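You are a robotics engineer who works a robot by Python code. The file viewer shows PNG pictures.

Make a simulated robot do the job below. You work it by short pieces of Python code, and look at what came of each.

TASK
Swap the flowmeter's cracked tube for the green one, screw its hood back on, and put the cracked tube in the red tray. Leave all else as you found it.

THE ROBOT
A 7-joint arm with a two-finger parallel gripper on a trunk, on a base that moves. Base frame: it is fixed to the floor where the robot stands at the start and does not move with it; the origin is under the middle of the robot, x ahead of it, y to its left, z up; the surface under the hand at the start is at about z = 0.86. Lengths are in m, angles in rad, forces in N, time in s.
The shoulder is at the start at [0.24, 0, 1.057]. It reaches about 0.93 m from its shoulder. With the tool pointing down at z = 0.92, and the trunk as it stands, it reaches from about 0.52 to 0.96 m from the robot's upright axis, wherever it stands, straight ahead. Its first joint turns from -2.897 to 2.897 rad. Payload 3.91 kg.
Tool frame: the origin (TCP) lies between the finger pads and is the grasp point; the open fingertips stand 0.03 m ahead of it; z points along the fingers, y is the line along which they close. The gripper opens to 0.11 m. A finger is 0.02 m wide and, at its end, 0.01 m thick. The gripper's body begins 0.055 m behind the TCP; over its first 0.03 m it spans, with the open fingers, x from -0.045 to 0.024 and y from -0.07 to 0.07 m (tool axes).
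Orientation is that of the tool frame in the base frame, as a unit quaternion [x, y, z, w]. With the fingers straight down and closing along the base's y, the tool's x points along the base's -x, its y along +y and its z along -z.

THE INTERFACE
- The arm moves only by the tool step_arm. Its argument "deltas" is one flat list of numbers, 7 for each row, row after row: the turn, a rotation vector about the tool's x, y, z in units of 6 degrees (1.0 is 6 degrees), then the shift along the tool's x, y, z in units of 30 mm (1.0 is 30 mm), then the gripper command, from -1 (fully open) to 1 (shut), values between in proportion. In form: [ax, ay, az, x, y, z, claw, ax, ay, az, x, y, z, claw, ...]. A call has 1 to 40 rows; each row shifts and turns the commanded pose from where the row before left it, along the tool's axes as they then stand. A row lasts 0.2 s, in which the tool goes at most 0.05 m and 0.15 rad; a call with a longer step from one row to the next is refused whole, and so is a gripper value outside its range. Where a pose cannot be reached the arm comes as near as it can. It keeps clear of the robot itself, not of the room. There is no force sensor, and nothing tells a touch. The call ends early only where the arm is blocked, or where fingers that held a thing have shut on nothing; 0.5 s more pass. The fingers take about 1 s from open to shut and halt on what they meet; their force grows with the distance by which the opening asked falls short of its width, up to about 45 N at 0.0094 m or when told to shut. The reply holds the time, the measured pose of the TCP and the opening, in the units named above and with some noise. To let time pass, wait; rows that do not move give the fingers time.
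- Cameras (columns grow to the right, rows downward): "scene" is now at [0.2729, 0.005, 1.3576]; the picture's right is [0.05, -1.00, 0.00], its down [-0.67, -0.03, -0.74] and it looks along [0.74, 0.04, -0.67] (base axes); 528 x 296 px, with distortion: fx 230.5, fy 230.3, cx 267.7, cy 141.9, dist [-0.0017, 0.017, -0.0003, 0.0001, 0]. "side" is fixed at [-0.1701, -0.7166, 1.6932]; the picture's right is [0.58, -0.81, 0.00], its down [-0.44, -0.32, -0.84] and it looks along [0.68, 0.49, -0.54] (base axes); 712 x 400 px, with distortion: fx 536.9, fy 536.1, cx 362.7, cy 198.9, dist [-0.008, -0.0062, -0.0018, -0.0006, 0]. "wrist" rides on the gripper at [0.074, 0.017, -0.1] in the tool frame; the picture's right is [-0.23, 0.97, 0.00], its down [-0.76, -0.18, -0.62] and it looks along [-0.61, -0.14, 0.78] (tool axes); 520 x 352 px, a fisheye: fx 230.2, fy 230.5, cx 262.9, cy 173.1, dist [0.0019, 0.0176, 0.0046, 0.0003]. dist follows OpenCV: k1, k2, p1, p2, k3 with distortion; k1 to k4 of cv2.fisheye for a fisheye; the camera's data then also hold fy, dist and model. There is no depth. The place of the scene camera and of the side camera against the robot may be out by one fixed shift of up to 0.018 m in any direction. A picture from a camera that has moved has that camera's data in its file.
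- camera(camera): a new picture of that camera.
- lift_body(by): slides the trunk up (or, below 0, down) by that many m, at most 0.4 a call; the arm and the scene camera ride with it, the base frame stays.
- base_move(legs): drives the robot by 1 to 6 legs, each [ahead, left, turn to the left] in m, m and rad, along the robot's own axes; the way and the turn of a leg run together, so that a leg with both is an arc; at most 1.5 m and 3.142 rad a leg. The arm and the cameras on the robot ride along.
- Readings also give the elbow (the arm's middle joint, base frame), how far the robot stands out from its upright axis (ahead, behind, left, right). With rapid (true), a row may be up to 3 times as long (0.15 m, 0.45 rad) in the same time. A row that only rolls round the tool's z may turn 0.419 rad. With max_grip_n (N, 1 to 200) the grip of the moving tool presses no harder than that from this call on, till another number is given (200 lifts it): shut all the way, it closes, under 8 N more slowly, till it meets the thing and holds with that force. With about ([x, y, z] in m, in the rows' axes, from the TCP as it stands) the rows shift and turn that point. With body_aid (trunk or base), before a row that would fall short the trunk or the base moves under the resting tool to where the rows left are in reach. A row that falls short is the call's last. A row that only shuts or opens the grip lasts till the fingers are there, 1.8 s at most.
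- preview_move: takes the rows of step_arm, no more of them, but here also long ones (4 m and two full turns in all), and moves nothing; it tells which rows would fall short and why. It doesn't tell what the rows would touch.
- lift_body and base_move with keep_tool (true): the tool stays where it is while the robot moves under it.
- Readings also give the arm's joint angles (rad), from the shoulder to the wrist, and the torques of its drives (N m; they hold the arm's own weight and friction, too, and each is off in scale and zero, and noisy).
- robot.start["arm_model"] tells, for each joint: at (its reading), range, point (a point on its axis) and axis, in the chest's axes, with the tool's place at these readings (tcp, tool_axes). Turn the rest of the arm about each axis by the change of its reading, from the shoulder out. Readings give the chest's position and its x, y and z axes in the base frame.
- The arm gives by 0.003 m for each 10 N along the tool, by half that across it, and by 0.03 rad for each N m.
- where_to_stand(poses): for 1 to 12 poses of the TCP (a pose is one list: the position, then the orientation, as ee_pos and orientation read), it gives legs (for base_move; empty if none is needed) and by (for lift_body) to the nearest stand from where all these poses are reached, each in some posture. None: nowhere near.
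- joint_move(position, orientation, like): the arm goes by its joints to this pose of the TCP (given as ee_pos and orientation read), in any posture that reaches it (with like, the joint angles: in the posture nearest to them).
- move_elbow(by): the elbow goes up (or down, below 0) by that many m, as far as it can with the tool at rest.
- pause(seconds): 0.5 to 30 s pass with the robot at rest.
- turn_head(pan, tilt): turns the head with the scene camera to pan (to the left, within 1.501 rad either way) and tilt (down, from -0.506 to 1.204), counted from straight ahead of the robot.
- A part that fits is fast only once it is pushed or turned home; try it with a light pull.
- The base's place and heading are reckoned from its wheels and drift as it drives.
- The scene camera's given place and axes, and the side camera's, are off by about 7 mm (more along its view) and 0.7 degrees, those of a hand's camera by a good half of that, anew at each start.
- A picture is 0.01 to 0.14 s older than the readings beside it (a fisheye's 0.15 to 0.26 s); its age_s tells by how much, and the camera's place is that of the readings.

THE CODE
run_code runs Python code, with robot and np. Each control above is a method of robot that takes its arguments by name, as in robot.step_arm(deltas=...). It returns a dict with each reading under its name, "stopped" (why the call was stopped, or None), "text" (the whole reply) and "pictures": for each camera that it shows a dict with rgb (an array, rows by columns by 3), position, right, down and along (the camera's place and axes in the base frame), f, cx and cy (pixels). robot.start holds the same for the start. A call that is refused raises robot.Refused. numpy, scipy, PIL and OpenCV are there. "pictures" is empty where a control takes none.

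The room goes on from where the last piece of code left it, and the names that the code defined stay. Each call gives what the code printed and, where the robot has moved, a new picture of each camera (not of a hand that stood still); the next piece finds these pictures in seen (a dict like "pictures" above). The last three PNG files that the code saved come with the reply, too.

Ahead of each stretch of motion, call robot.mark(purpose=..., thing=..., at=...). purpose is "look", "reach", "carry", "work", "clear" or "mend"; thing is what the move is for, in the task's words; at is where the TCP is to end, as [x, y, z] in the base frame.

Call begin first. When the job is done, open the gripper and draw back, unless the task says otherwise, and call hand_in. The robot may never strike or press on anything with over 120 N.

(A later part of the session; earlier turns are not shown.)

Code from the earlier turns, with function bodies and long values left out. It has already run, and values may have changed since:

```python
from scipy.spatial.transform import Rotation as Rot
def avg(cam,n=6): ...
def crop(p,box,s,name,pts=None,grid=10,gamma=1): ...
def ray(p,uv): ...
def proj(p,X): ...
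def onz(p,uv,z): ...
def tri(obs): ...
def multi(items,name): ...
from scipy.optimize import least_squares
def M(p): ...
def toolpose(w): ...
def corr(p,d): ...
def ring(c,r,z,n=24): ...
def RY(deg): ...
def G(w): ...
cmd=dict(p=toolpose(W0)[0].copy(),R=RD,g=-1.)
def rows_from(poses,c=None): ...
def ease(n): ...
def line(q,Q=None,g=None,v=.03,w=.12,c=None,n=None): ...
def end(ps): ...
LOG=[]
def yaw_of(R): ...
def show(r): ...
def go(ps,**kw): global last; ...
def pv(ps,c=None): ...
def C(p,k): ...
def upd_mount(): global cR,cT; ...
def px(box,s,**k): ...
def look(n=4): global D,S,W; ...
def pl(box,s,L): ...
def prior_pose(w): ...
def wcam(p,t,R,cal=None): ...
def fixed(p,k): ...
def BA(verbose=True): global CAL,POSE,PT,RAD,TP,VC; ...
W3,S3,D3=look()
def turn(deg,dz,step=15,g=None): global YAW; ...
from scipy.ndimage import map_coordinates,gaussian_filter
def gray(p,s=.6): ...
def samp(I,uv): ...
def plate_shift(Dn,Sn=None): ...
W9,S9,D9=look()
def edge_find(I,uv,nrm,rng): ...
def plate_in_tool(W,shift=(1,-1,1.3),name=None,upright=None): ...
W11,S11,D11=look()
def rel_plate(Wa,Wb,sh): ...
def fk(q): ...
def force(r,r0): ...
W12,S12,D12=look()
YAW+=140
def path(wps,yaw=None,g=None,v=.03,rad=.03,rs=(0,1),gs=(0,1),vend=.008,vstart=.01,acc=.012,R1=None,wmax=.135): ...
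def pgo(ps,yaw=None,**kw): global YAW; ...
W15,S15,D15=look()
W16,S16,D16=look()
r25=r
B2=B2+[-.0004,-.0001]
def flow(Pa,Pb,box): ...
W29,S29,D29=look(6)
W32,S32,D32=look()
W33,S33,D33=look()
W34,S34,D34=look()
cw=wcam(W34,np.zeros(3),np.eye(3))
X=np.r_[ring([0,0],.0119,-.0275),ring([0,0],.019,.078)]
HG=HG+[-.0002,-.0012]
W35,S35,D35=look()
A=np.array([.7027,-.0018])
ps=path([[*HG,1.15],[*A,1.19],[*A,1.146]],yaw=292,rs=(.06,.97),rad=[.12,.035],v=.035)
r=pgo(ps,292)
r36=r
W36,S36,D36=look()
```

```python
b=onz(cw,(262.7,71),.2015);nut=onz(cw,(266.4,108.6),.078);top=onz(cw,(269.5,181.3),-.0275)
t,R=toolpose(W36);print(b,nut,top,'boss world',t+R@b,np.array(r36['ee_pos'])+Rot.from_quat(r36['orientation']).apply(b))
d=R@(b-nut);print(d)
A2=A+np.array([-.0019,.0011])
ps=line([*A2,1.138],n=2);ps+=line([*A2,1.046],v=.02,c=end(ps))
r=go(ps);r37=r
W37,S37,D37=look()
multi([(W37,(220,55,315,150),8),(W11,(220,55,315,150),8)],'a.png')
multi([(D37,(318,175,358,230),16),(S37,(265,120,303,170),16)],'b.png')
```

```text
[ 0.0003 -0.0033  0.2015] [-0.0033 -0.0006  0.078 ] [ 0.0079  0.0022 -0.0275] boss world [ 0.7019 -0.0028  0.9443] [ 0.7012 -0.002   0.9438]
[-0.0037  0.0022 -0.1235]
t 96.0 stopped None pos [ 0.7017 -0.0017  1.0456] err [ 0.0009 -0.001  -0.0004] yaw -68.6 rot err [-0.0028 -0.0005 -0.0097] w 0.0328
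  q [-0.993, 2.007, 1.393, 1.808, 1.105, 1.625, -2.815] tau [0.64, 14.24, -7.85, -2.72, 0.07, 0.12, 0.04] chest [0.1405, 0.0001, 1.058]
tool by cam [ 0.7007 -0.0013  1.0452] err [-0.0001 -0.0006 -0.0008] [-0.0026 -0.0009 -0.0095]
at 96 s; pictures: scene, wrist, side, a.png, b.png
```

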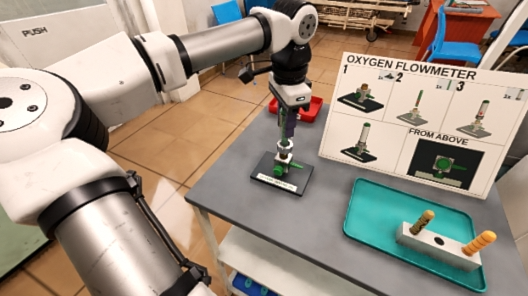

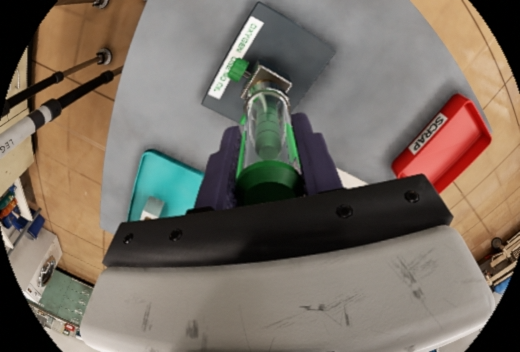

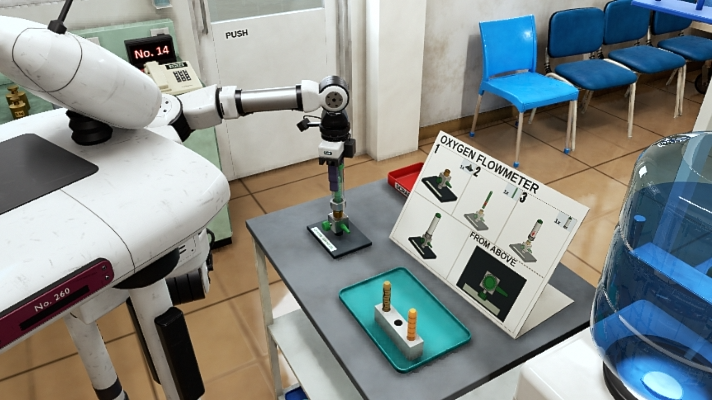

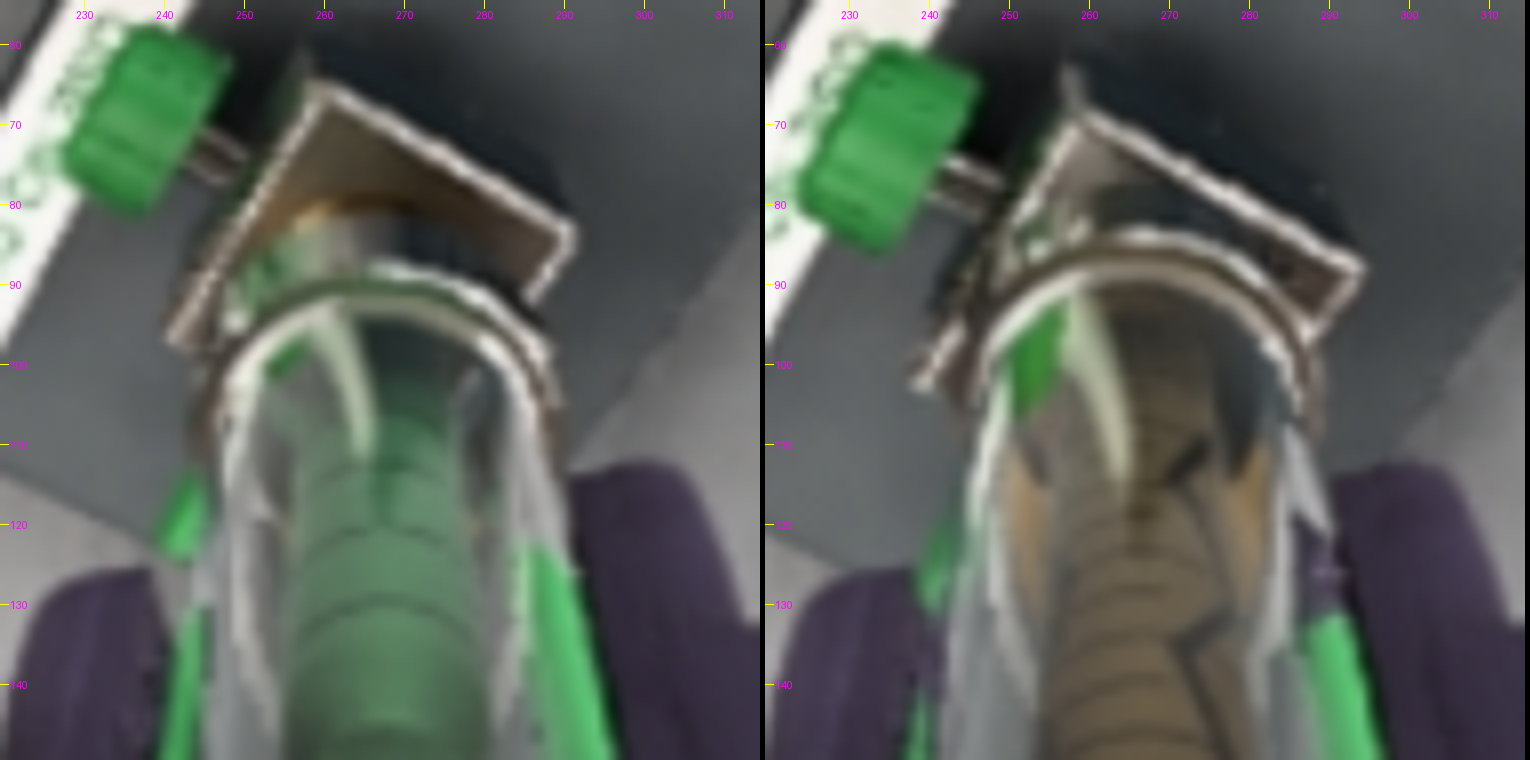

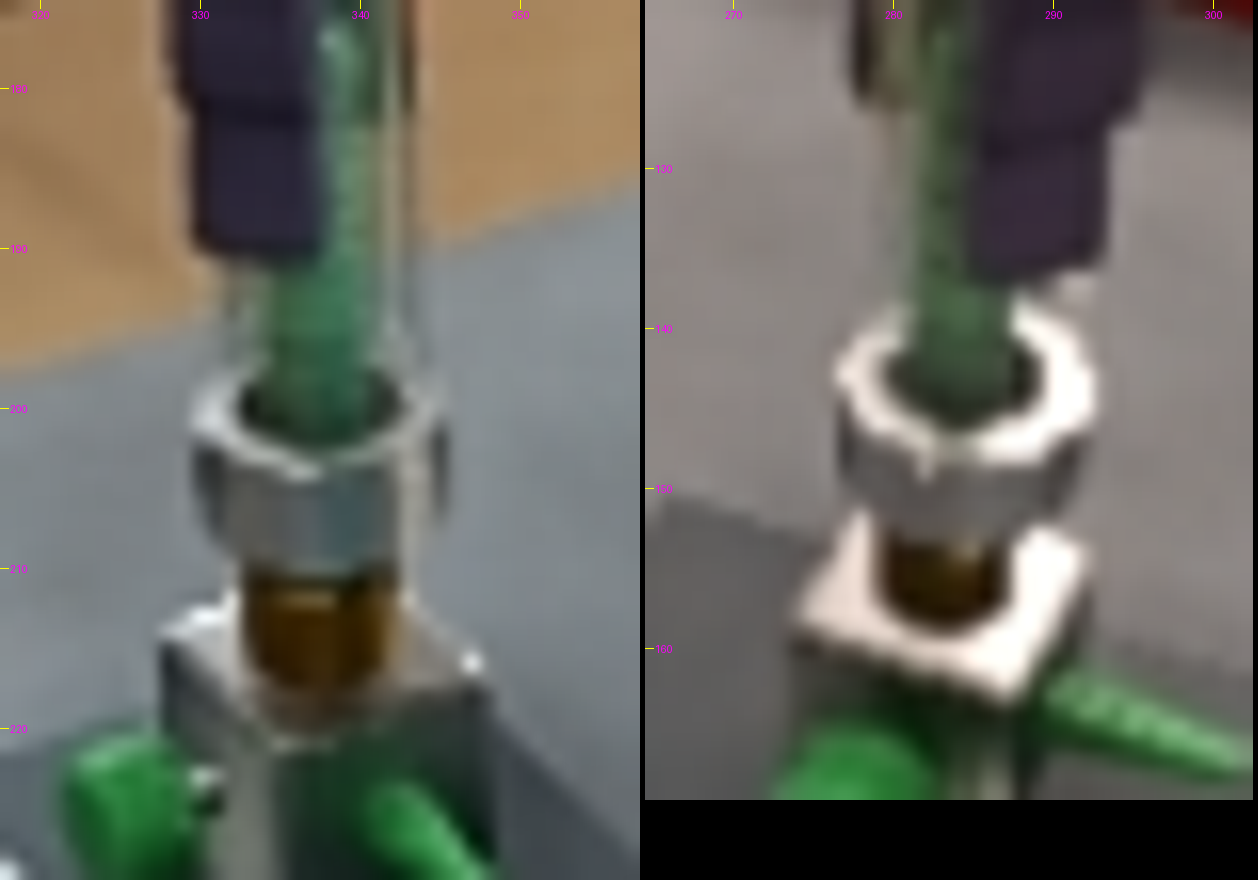

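```python
def bc(U,z): 
    Q=np.array([onz(cw,u,z) for u in U]);return (Q[1]+Q[2])/2,Q.mean(0),np.linalg.norm(Q[1]-Q[2])
a=bc([(259.1,68.5),(294.5,87.8),(238.6,102.6)],1.0263-.926);b=bc([(259.8,65.8),(291.4,84),(240.8,96.8)],1.0454-.926)
print(a,b)
print('nut11',onz(cw,(266,86),.078),'nut37',onz(cw,(266.4,90.3),.078))
cs=C(fixed(S15,'scene'),'scene');cd=C(D15,'side')
Bx=np.array([.7029,-.002])
X=np.r_[ring(Bx,.019,.951),ring(Bx,.019,.968),ring(Bx,.0122,.927)]
multi([(D37,(323,190,353,225),22,dict(pts=proj(cd,X))),(S37,(270,133,298,166),22,dict(pts=proj(cs,X)))],'b.png')
```

```text
(array([0.001 , 0.0004, 0.1003]), array([0.0095, 0.0003, 0.1003]), np.float64(0.05306893920937641)) (array([-0.0006, -0.0001,  0.1194]), array([ 0.0079, -0.0001,  0.1194]), np.float64(0.051866259080106))
nut11 [0.0161 0.0035 0.078 ] nut37 [0.0125 0.003  0.078 ]
at 96 s; pictures: b.png
```

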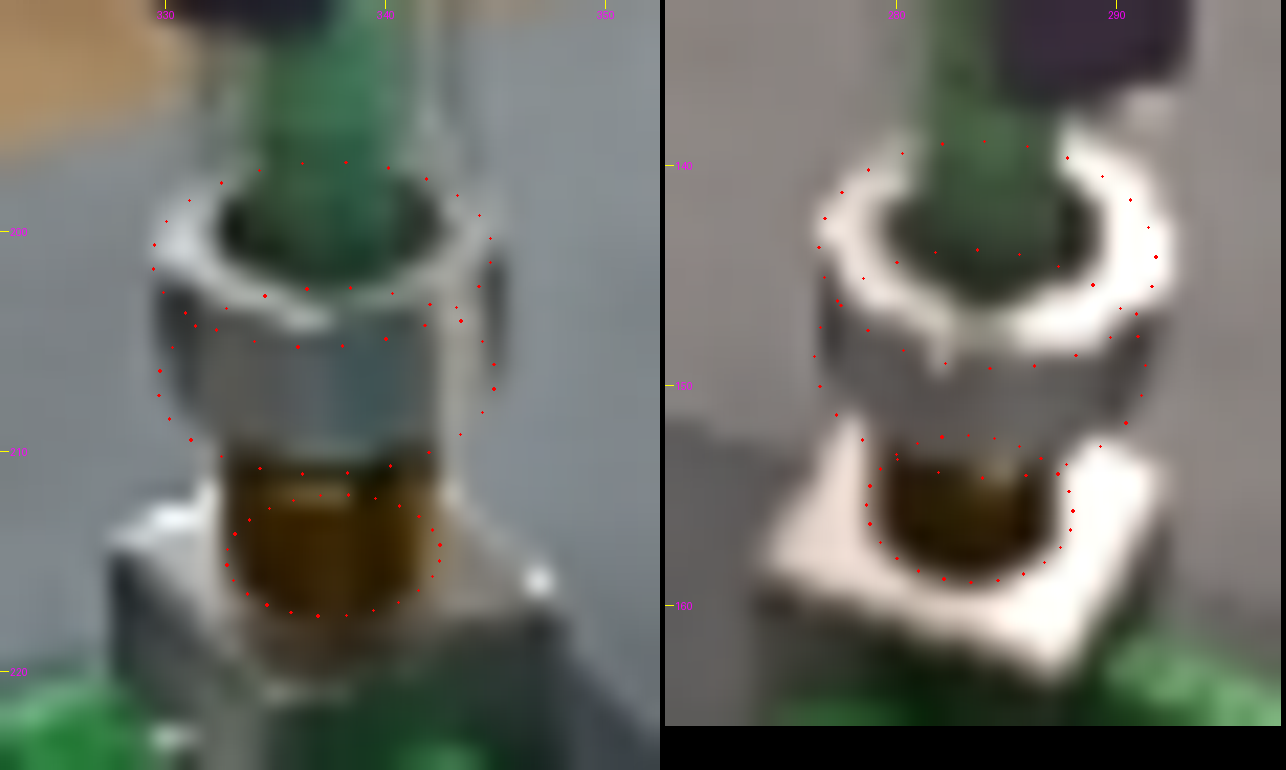

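```python
A2=A2+[-.0003,.0009]
ps=line([*A2,1.042],n=1);ps+=line([*A2,1.0245],v=.004,c=end(ps))
r=go(ps);r38=r;print(force(r,r37))
W38,S38,D38=look()
print(plate_shift(D38,S38))
multi([(W38,(220,55,315,215),6),(W37,(220,55,315,215),6)],'a.png')
multi([(D38,(318,170,358,235),12),(D12,(318,170,358,235),12),(D11,(318,170,358,235),12)],'b.png')
```

```text
t 97.8 stopped None pos [0.7007 0.0012 1.0388] err [0.0002 0.001  0.0143] yaw -68.4 rot err [-0.0028 -0.0078 -0.0069] w 0.0328
  q [-0.998, 1.997, 1.407, 1.822, 1.121, 1.607, -2.817] tau [1.34, 6.14, 2.26, 2.92, -0.48, -0.23, 0.08] chest [0.1378, 0.0009, 1.0582]
[ 1.0415  2.2913 30.8011  0.1304  0.0415  0.0399]
tool by cam [ 0.7008 -0.0009  1.0395] err [ 0.0003 -0.0011  0.015 ] [-0.0025 -0.0091 -0.0057]
[array([ 1.81, -1.93,  1.92]), array([ 1.05, -1.93,  1.98])]
at 98 s; pictures: scene, wrist, side, a.png, b.png
```

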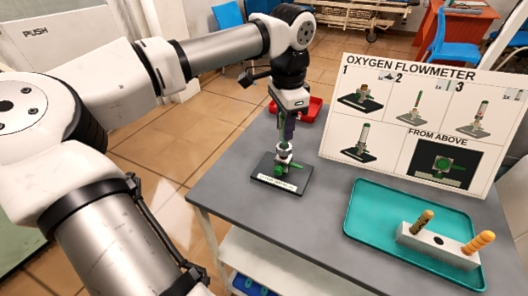

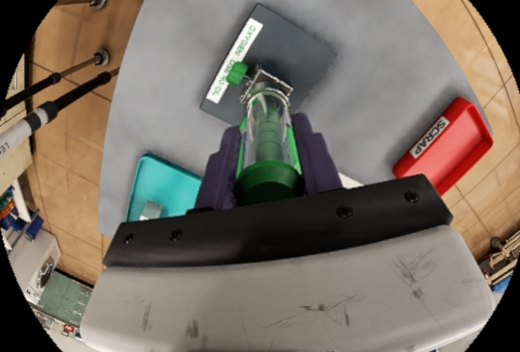

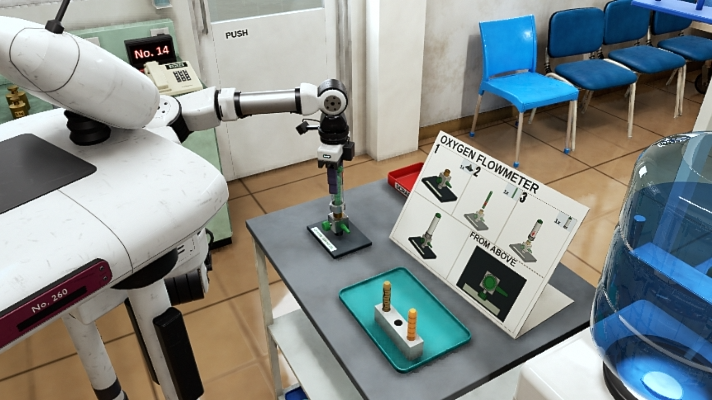

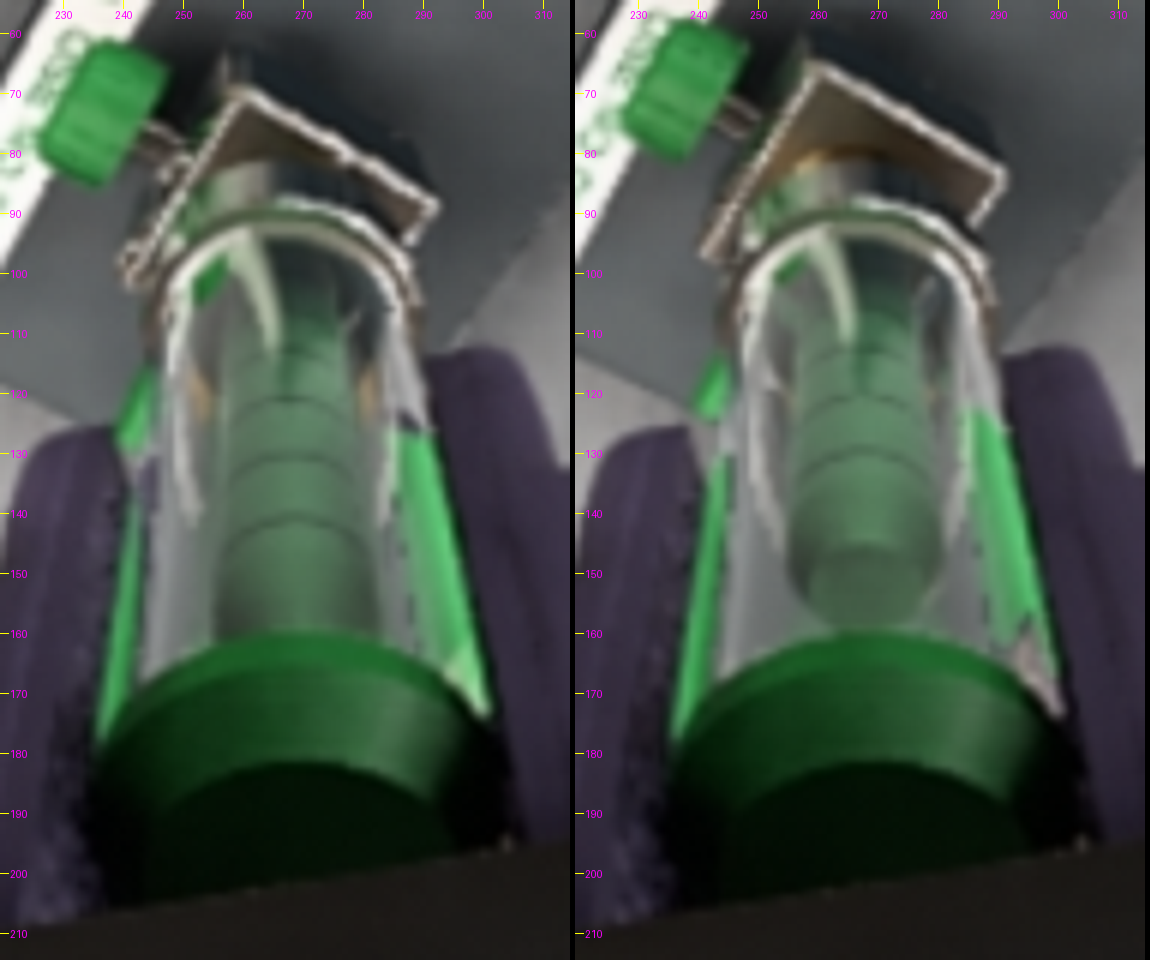

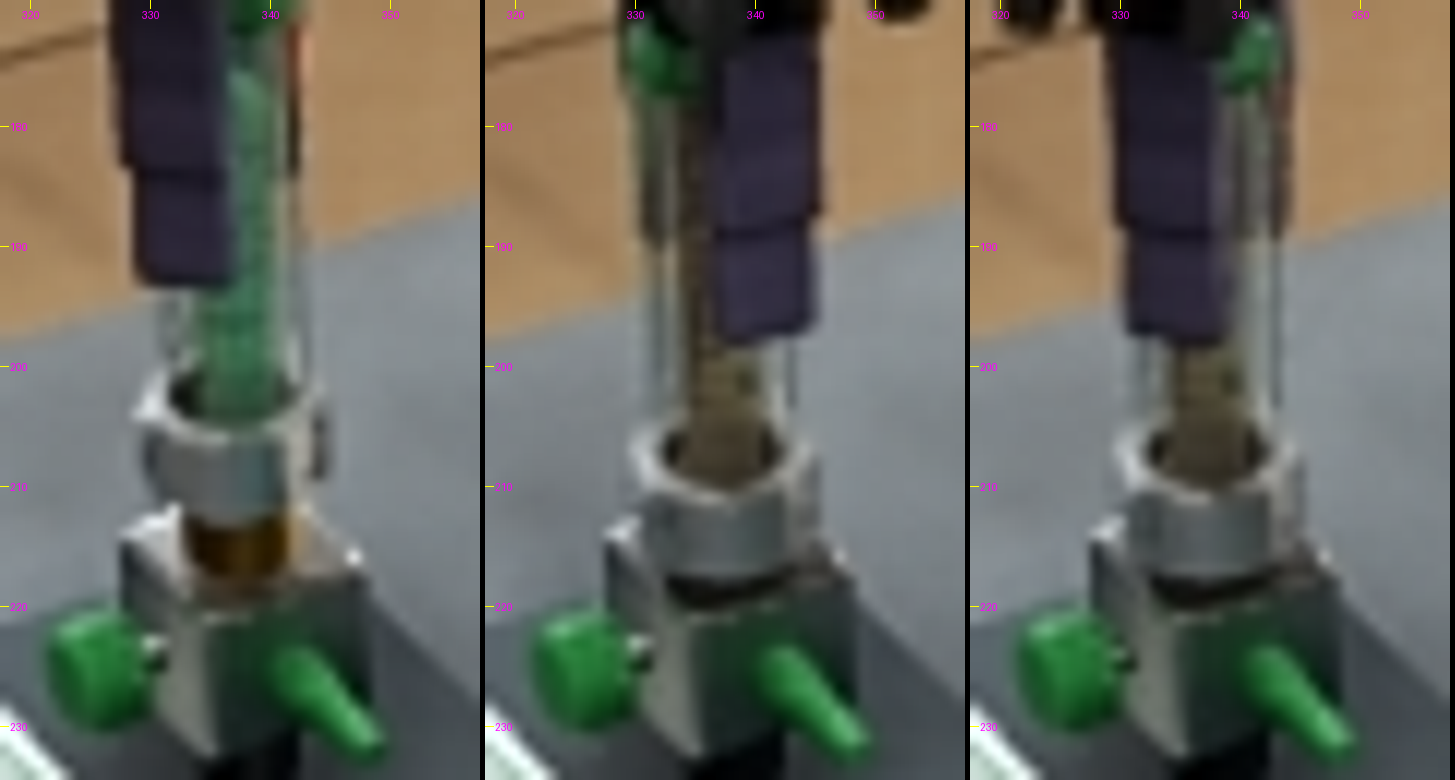

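```python
multi([(W38,(230,58,302,115),11),(W11,(230,58,302,115),11)],'a.png')
X=np.r_[ring(Bx,.019,.9452),ring(Bx,.019,.9625),ring(Bx,.0122,.927)]
multi([(D38,(323,190,353,225),22,dict(pts=proj(cd,X))),(S38,(270,133,298,166),22,dict(pts=proj(cs,X)))],'b.png')
X=np.r_[ring(Bx,.019,.932),ring(Bx,.019,.9493),ring(Bx,.0122,.927)]
multi([(D11,(323,190,353,225),22,dict(pts=proj(cd,X))),(S11,(270,133,298,166),22,dict(pts=proj(cs,X)))],'c.png')
print(rel_plate(W37,W38,(1.8,-1.9,1.9)))
```

```text
[-1.8636 -0.9797 -9.6243 -0.0488 -0.2904  0.1745  0.9745  1.3747]
at 98 s; pictures: a.png, b.png, c.png
```

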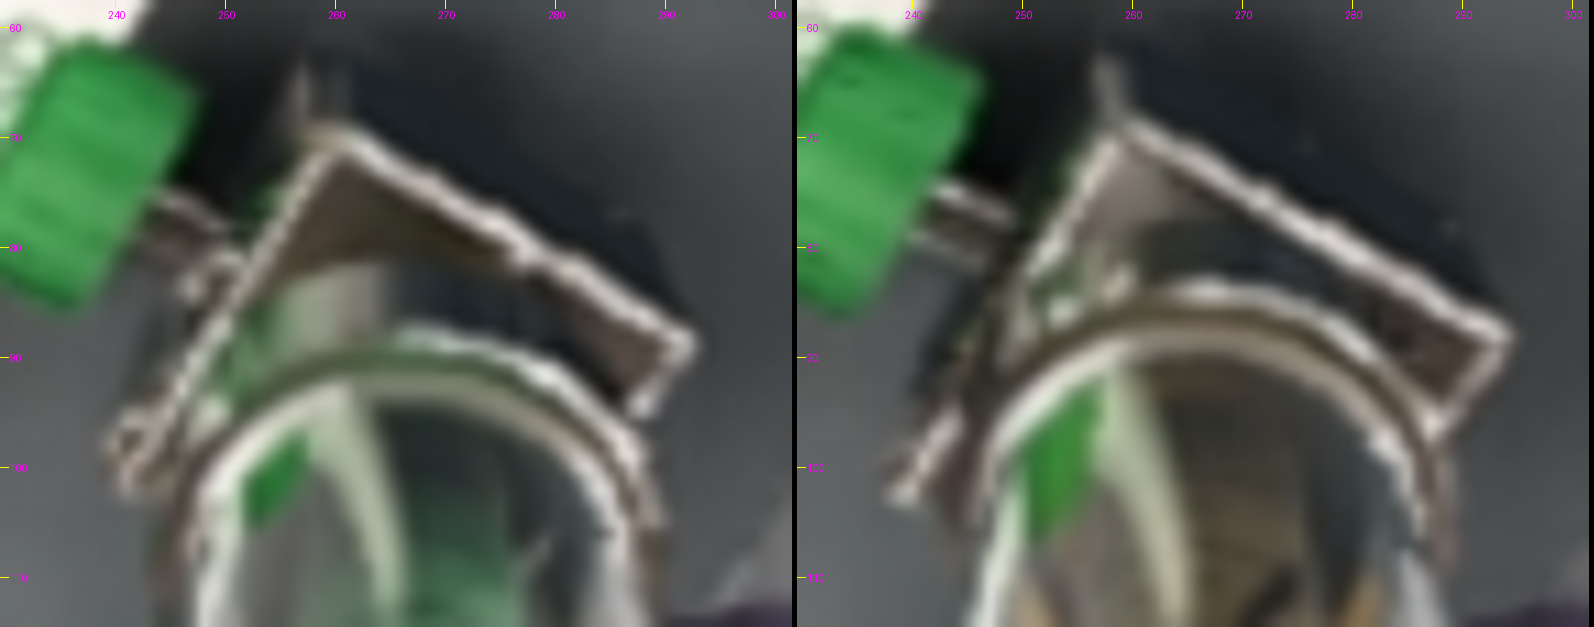

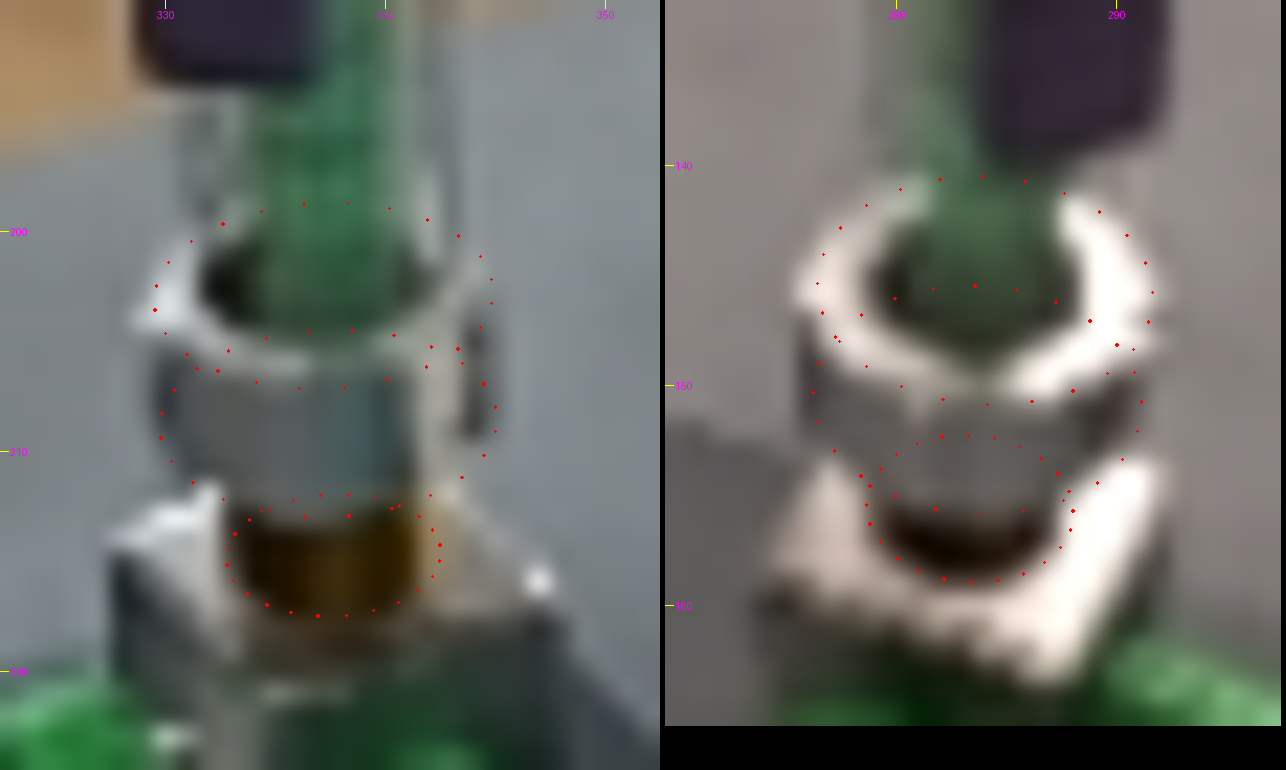

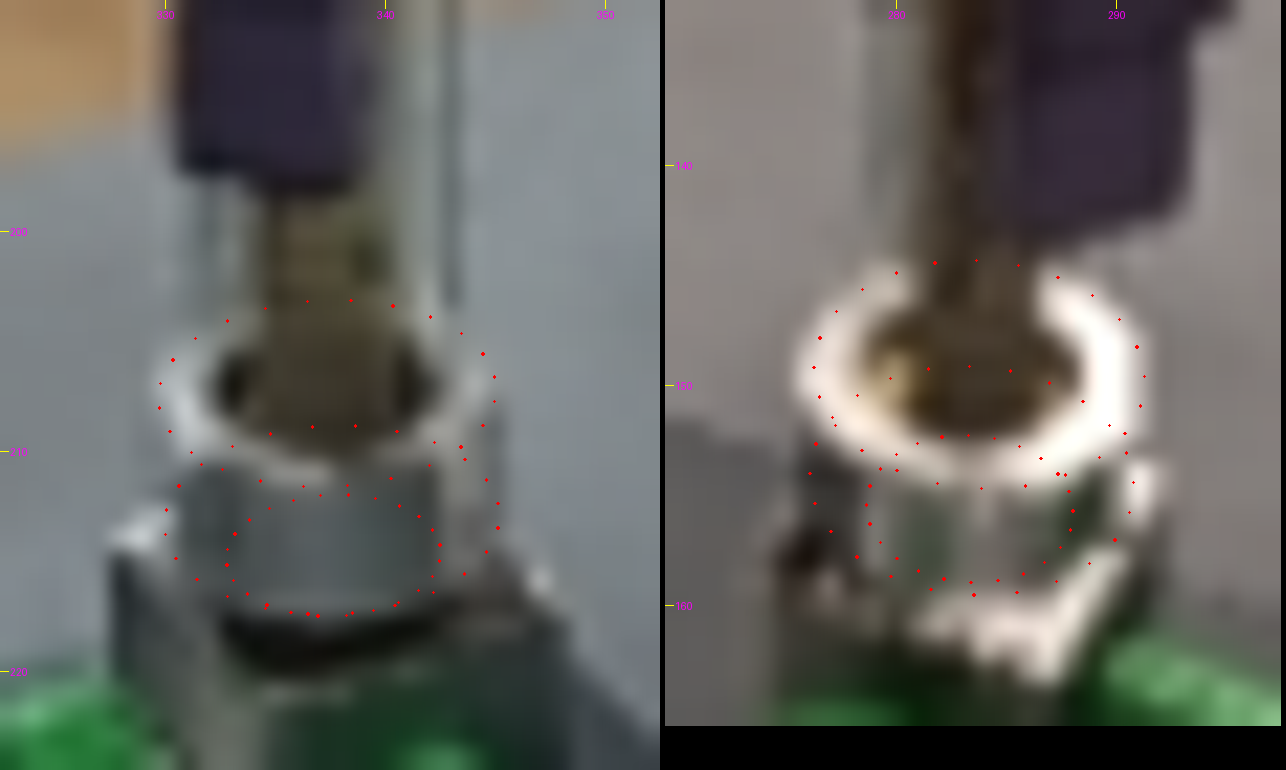

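```python
a=bc([(259.5,68.9),(294.3,88.1),(238.9,102.5)],.1003)
for z in(.111,.113,.115):
    b=bc([(259.8,69.3),(292.7,88.9),(240.9,102)],z);print(z,b[1]-a[1],b[2]/a[2])
print(rel_plate(W11,W38,(1.8,-1.9,1.9)),rel_plate(W38,W37,(1.8,-1.9,1.9)))
print('nut flow',flow(W11,W38,(250,82,282,92)),flow(W37,W38,(250,85,282,95)))
for i,r_ in(('37',r37),('38',r38),('11',LOG[12])):
    tc,Rr,J,_=fk(r_['joint angles']);print(i,tc+r_['chest position'],Rr[:,2],r_['chest axes'],r_['robot x, y, heading'])
```

```text
0.111 [-0.0035 -0.0005  0.0107] 0.982543021785742
0.113 [-0.0042 -0.0007  0.0127] 0.9918111118123181
0.115 [-0.0048 -0.0008  0.0147] 1.001079201838894
[-3.6036 -1.2282 12.2739  0.2008  0.0488  1.3567  0.9856 -0.3021] [ 1.8629  0.977   9.6033  0.1027  0.0558 -0.1765  1.0229 -0.9535]
nut flow [-8.7242  0.3014] [0.0986 0.0576]
37 [ 0.7025 -0.0013  1.047 ] [ 0.0014 -0.0018 -1.    ] [[1.0, 0.0, -0.0001], [0.0, 1.0, 0.0], [0.0001, 0.0, 1.0]] [-0.0019, 0.0017, 0.001]
38 [0.7006 0.0014 1.0375] [ 0.0056 -0.0016 -1.    ] [[1.0, 0.0001, 0.0022], [-0.0001, 1.0, -0.0003], [-0.0022, 0.0003, 1.0]] [-0.0019, 0.0017, 0.001]
11 [ 0.7044 -0.0037  1.0261] [-0.0007 -0.002  -1.    ] [[1.0, -0.0001, -0.0001], [0.0001, 1.0, 0.0004], [0.0001, -0.0004, 1.0]] [-0.0019, 0.0017, 0.001]
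at 98 s; pictures: none, as the robot has not moved
```

```python
A2=np.array([.7011,-.0006])
robot.mark(purpose='mend',thing="flowmeter's hood",at=[*A2,1.026])
ps=[(np.r_[cmd['p'][:2],1.032],cmd['R'],1.),(np.r_[cmd['p'][:2],1.039],cmd['R'],1.),(np.r_[A2,1.042],cmd['R'],1.)]
r=go(ps);r39=r;print(force(r,r37))
W39,S39,D39=look(6)
print(rel_plate(W11,W39,(1.8,-1.9,1.9)),rel_plate(W38,W39,(1.8,-1.9,1.9)),rel_plate(W37,W39,(1.8,-1.9,1.9)))
multi([(W39,(230,58,302,115),11),(W37,(230,58,302,115),11)],'a.png')
X=np.r_[ring(Bx,.019,.948),ring(Bx,.019,.9653),ring(Bx,.0122,.927)]
multi([(D39,(323,190,353,225),22,dict(pts=proj(cd,X))),(S39,(270,133,298,166),22,dict(pts=proj(cs,X)))],'b.png')
```

```text
t 98.8 stopped None pos [ 0.702  -0.0012  1.0416] err [ 0.0009 -0.0006 -0.0004] yaw -68.5 rot err [-0.0017  0.0011 -0.0086] w 0.0328
  q [-0.991, 1.995, 1.395, 1.812, 1.115, 1.627, -2.817] tau [0.46, 14.67, -8.03, -2.56, 0.05, 0.14, 0.04] chest [0.1403, 0.0005, 1.0577]
[ 0.4177 -0.0771 -0.7118 -0.004   0.0432 -0.0001]
tool by cam [ 0.7027 -0.0012  1.0417] err [ 0.0016 -0.0006 -0.0003] [-0.0027 -0.0036 -0.0086]
[-1.7197 -0.1394 14.0349 -0.2532  0.1163  1.2089  0.9963 -1.5241] [ 1.8553  1.068   1.6961 -0.5423 -0.0587 -0.1043  1.0091 -0.9604] [ 0.0239  0.1043 -7.877  -0.5161 -0.8873  0.006   0.9855  0.1534]
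at 99 s; pictures: scene, wrist, side, a.png, b.png
```

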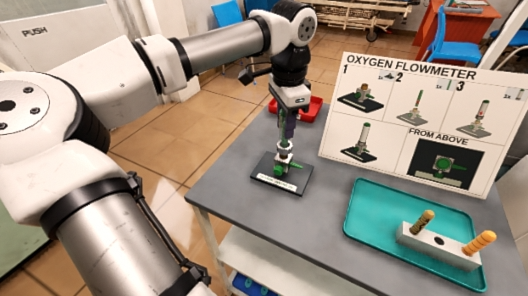

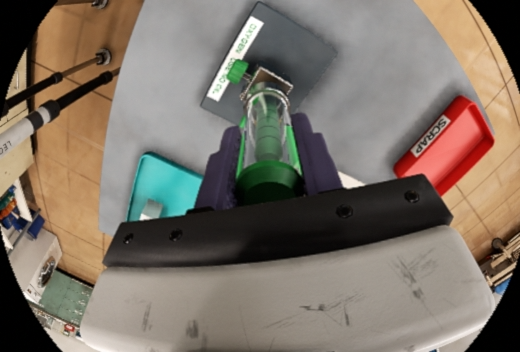

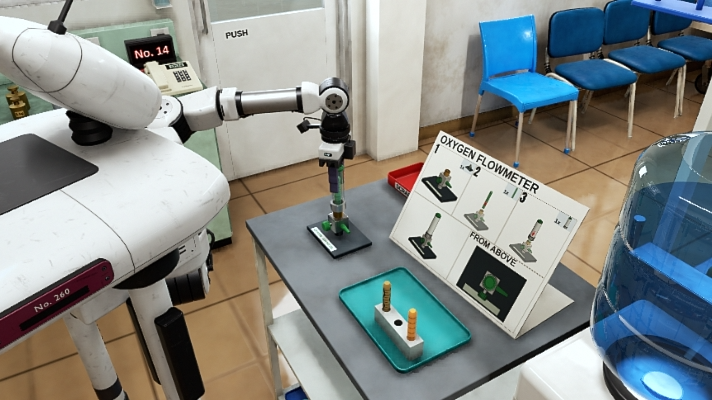

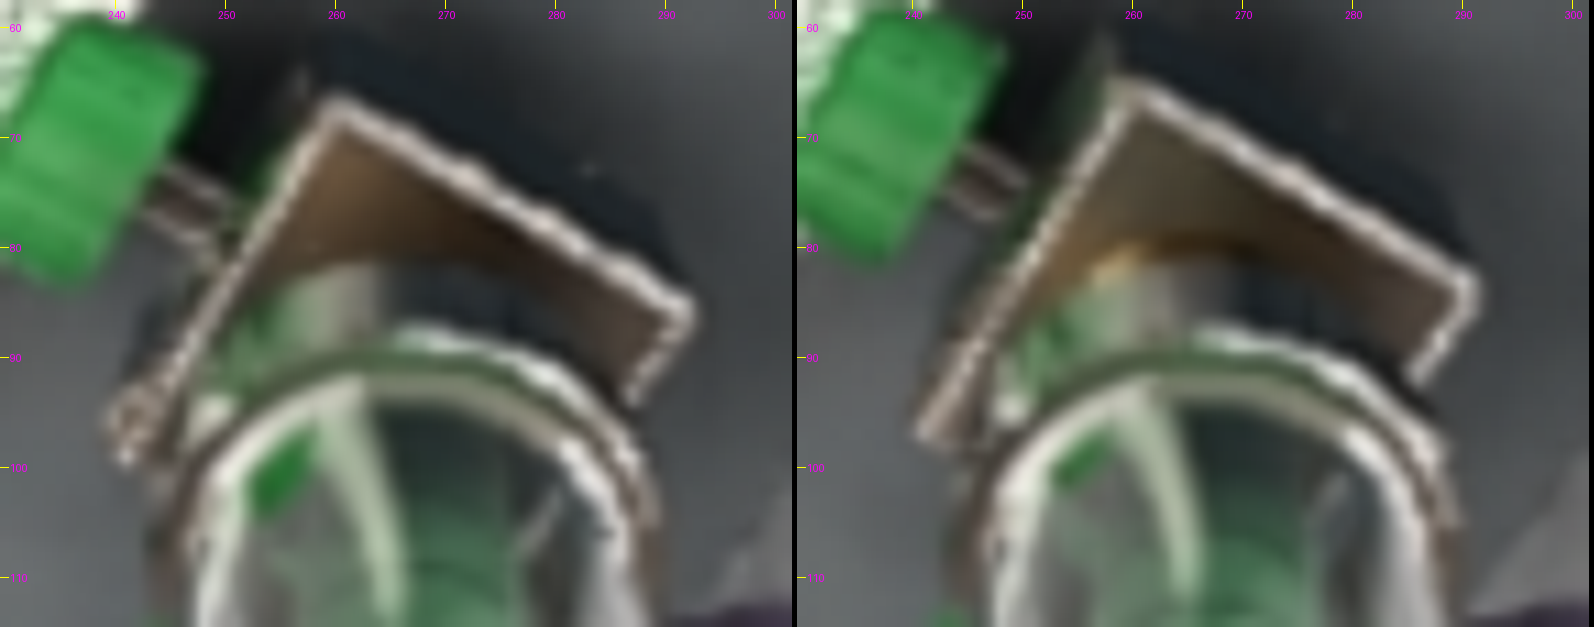

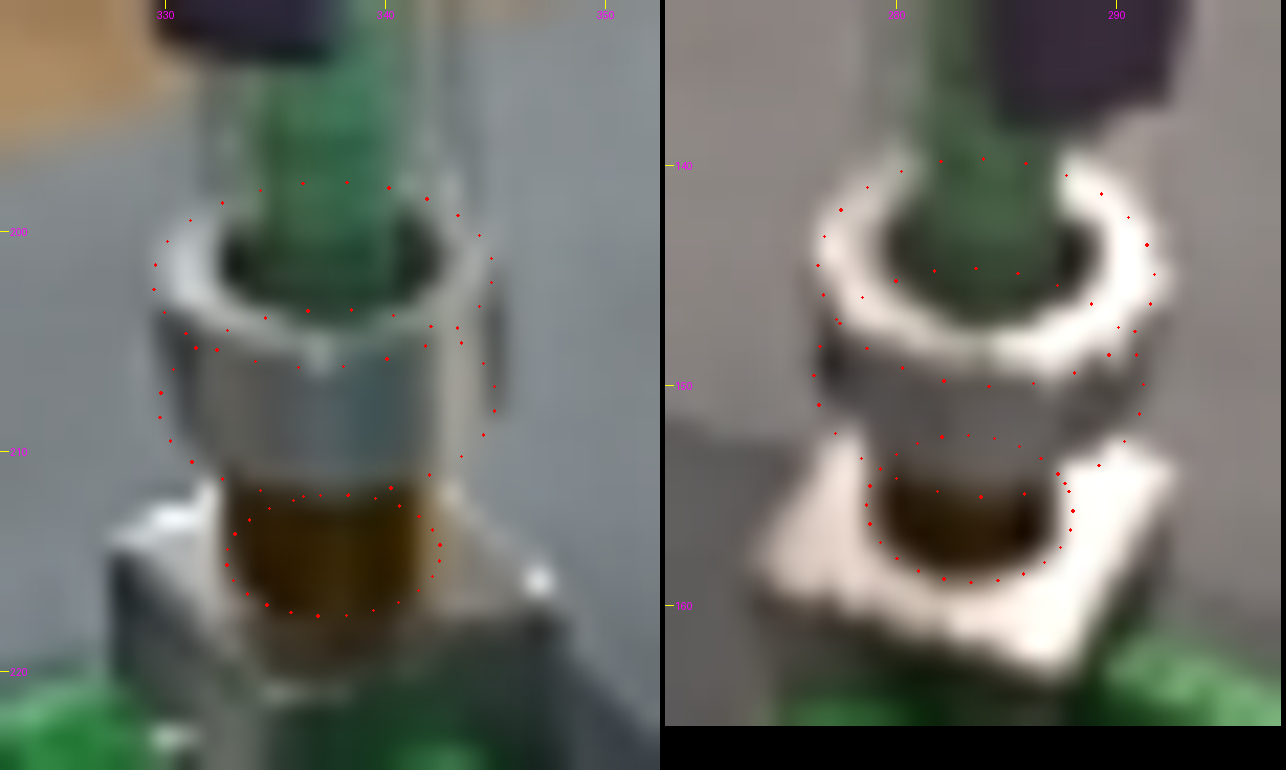

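```python
A2=A2+[-.0002,.0003]
r=go(line([*A2,1.0355],n=4));f=force(r,r37);print(f,fk(r['joint angles'])[0]+r['chest position'])
W40,S40,D40=look(6)
print(rel_plate(W11,W40,(1.8,-1.9,1.9)),rel_plate(W38,W40,(1.8,-1.9,1.9)))
multi([(D40,(323,190,353,225),22,dict(pts=proj(cd,X))),(S40,(270,133,298,166),22,dict(pts=proj(cs,X)))],'b.png')
```

```text
t 99.7 stopped None pos [ 0.701  -0.0006  1.0394] err [ 0.0001 -0.0003  0.0039] yaw -68.5 rot err [-0.0011 -0.0017 -0.0086] w 0.0328
  q [-0.991, 1.991, 1.401, 1.817, 1.122, 1.62, -2.82] tau [0.48, 13.08, -5.48, -1.38, -0.04, 0.12, 0.04] chest [0.14, 0.0005, 1.0581]
[ 0.6939  0.122   6.242   0.0107  0.0438 -0.0005] [ 0.7027 -0.0005  1.0388]
tool by cam [ 0.703  -0.0019  1.0384] err [ 0.0021 -0.0016  0.0029] [-0.0009 -0.0025 -0.009 ]
[-2.2796 -1.3878 12.1428 -0.3093 -0.0426  1.2903  0.9976  0.0658] [ 1.2986 -0.1749 -0.3101 -0.8873 -0.0849 -0.0249  1.0108  0.5419]
at 100 s; pictures: scene, wrist, side, b.png
```

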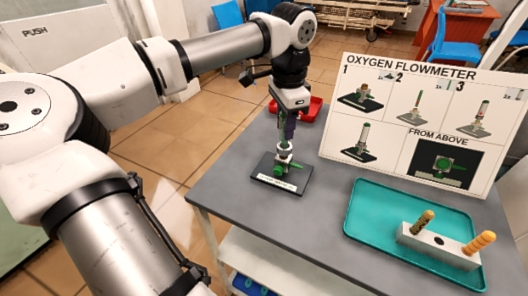

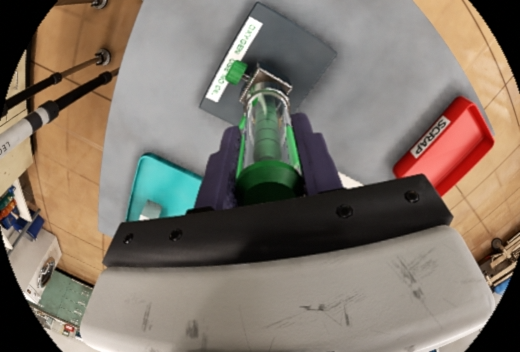

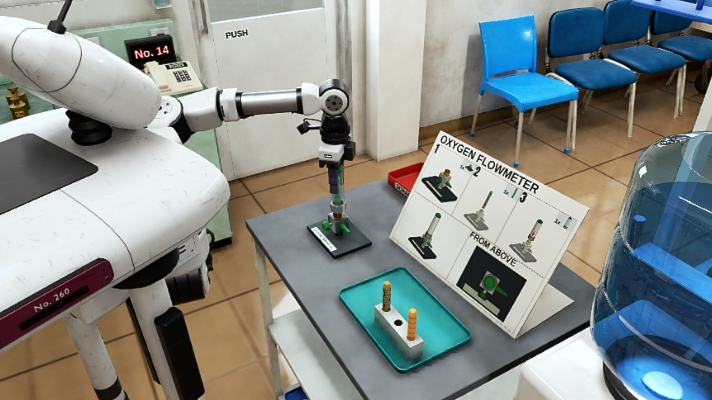

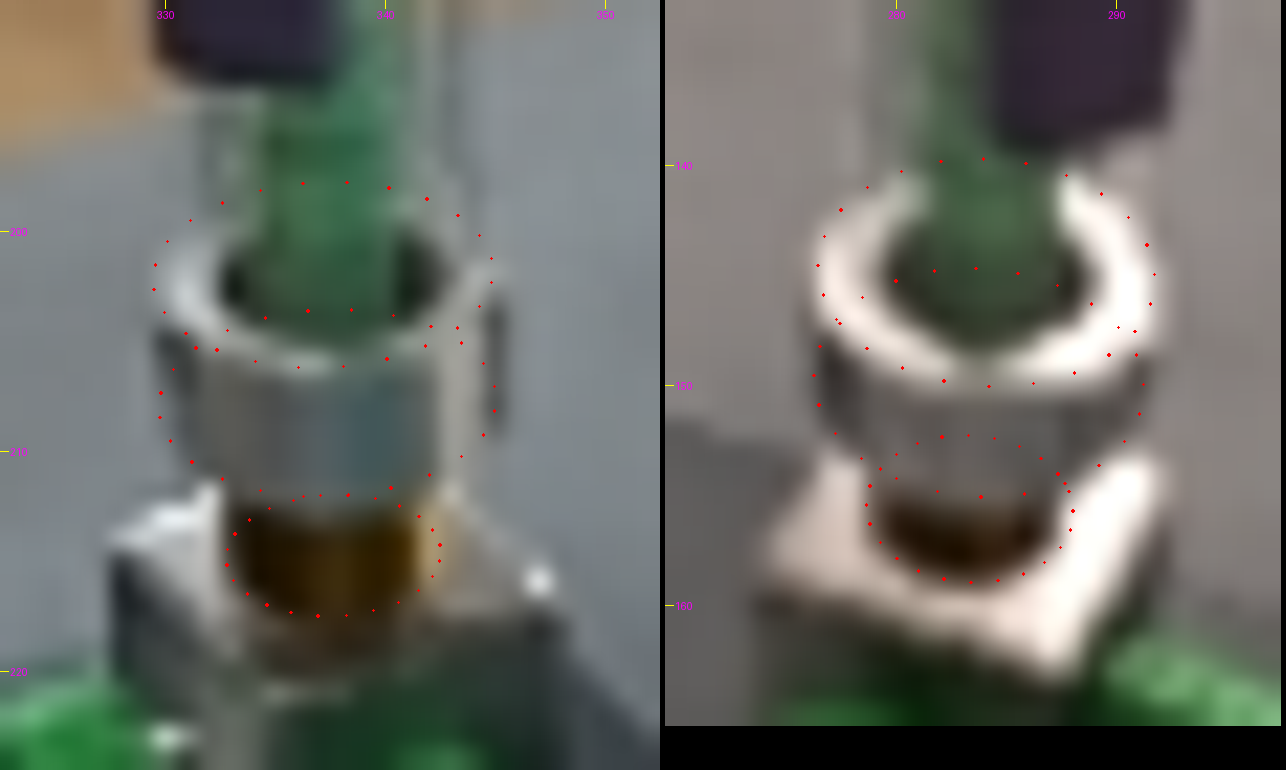

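```python
def body_fit(Wx,z):
    I=gray(Wx,.6);best=None
    s=np.linspace(-.8,.8,30)
    def pts(x):
        c,sn=np.cos(x[2]),np.sin(x[2]);a=np.array([c,sn]);b=np.array([-sn,c]);h=.0183
        Q=np.r_[x[:2]/1e3+h*(a+s[:,None]*b),x[:2]/1e3+h*(-b+s[:,None]*a),x[:2]/1e3+h*(b+np.linspace(.6,.9,8)[:,None]*a)]
        return proj(cw,np.c_[Q,np.full(len(Q),z)])
    from scipy.optimize import minimize
    for x0 in(-4,-2,0,2):
        o=minimize(lambda x:-map_coordinates(I,pts(x).T[::-1],order=3).mean(),[x0,0.1,.78],method='Nelder-Mead',options=dict(initial_simplex=np.array([[x0,0,.78],[x0+.7,0,.78],[x0,.7,.78],[x0,0,.8]])))
        if best is None or o.fun<best.fun:best=o
    return best.x,pts(best.x)
ims=[]
for n,w,z in[('W9',W9,.0987),('W11',W11,.1003),('W37',W37,.1194),('W38',W38,.1128),('W39',W39,.1153),('W40',W40,.1128)]:
    x,U=body_fit(w,z);print(n,x);ims.append((w,(232,60,300,115),8,dict(pts=U)))
multi([ims[0],ims[3],ims[5]],'a.png')
print('nut 9->11',flow(W9,W11,(255,82,288,100)))
def flow0(Pa,Pb,box,x0):
    X0,Y0,X1,Y1=box;gx_,gy_=np.meshgrid(np.arange(X0,X1),np.arange(Y0,Y1));uv=np.c_[gx_.ravel(),gy_.ravel()].astype(float)
    rr=np.hypot((uv[:,0]-266)/23,(uv[:,1]-104.5)/21);uv=uv[(rr>.72)&(rr<1.05)]
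    a=samp(gray(Pa,.7),uv);I=gray(Pb,.7)
    return least_squares(lambda x:map_coordinates(I,[uv[:,1]+x[1],uv[:,0]+x[0]],order=3)*x[2]+x[3]-a,[*x0,1,0]).x[:2]
f=flow0(W9,W40,(240,80,292,105),(.3,4));print(f,onz(cw,np.array([266,90])+f,.078)-onz(cw,(266,90),.078))
```

```text
W9 [0.5287 0.5485 0.7504]
W11 [0.4963 0.8055 0.7507]
W37 [-0.7121  0.6942  0.7571]
W38 [-3.3289  0.0133  0.7578]
W39 [-1.3279  0.6654  0.7595]
W40 [-1.7256 -0.4144  0.7625]
nut 9->11 [ 0.2741 -0.2739]
[0.89   4.1065] [-0.0036 -0.0001  0.    ]
at 100 s; pictures: a.png
```

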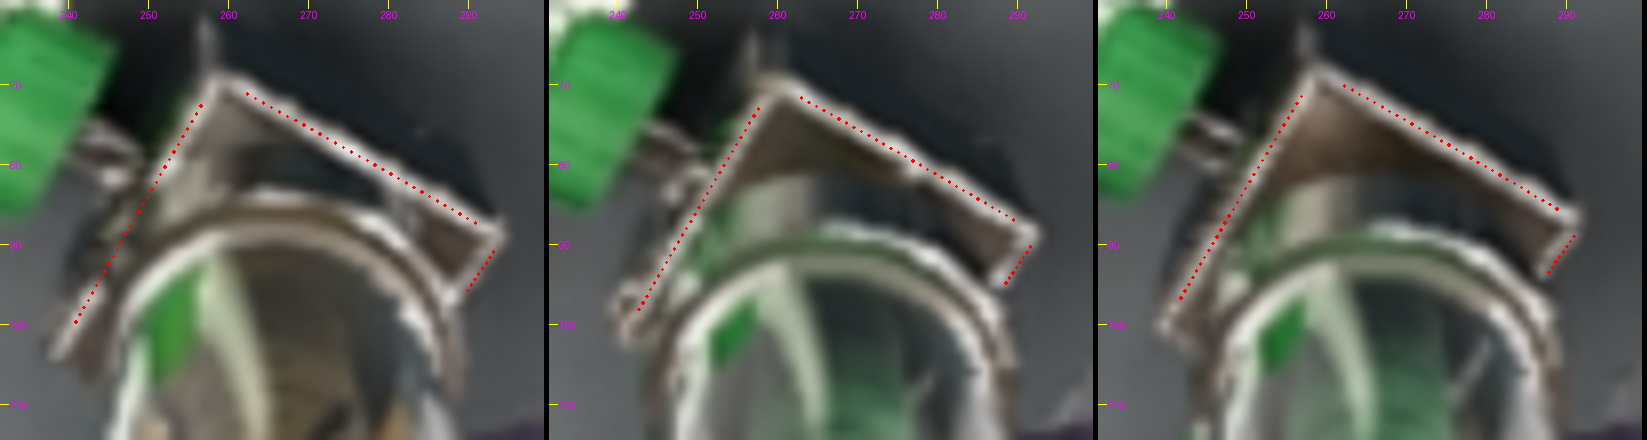

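```python
ECC=np.array([-.0023,0,0])
def screw(deg,dz,dxy=(0,0),step=8.4,ecc=None):
    ecc=ECC if ecc is None else ecc
    n=1
    while np.diff(np.r_[0,ease(n)]).max()*abs(deg)>step:n+=1
    c=cmd['p']+cmd['R'].apply(ecc)
    return [(c+np.r_[dxy,dz]*s-RY(YAW+deg*s).apply(ecc),RY(YAW+deg*s),cmd['g']) for s in ease(n)]
robot.mark(purpose='work',thing="flowmeter's hood",at=[*A2,1.026])
r=go(screw(-20,0,(-.001,.0007),5));YAW-=20
print(force(r,r37),fk(r['joint angles'])[0]+r['chest position'])
W41,S41,D41=look(6)
multi([(D41,(323,190,353,225),22,dict(pts=proj(cd,X))),(S41,(270,133,298,166),22,dict(pts=proj(cs,X)))],'b.png')
```

```text
t 101.0 stopped None pos [ 0.7025 -0.0003  1.0356] err [ 0.0018 -0.0009  0.0001] yaw -88.2 rot err [-0.     -0.     -0.0038] w 0.0328
  q [-0.988, 1.948, 1.375, 1.824, 1.157, 1.653, -2.494] tau [0.46, 14.96, -7.87, -2.74, 0.13, 0.25, 0.08] chest [0.1403, 0.0005, 1.0579]
[ 0.2824 -0.4841 -1.0163 -0.0534  0.0189  0.0398] [0.7022 0.001  1.0359]
tool by cam [0.7021 0.0008 1.0355] err [0.0014 0.0003 0.    ] [-0.0004 -0.0004 -0.0026]
at 101 s; pictures: scene, wrist, side, b.png
```

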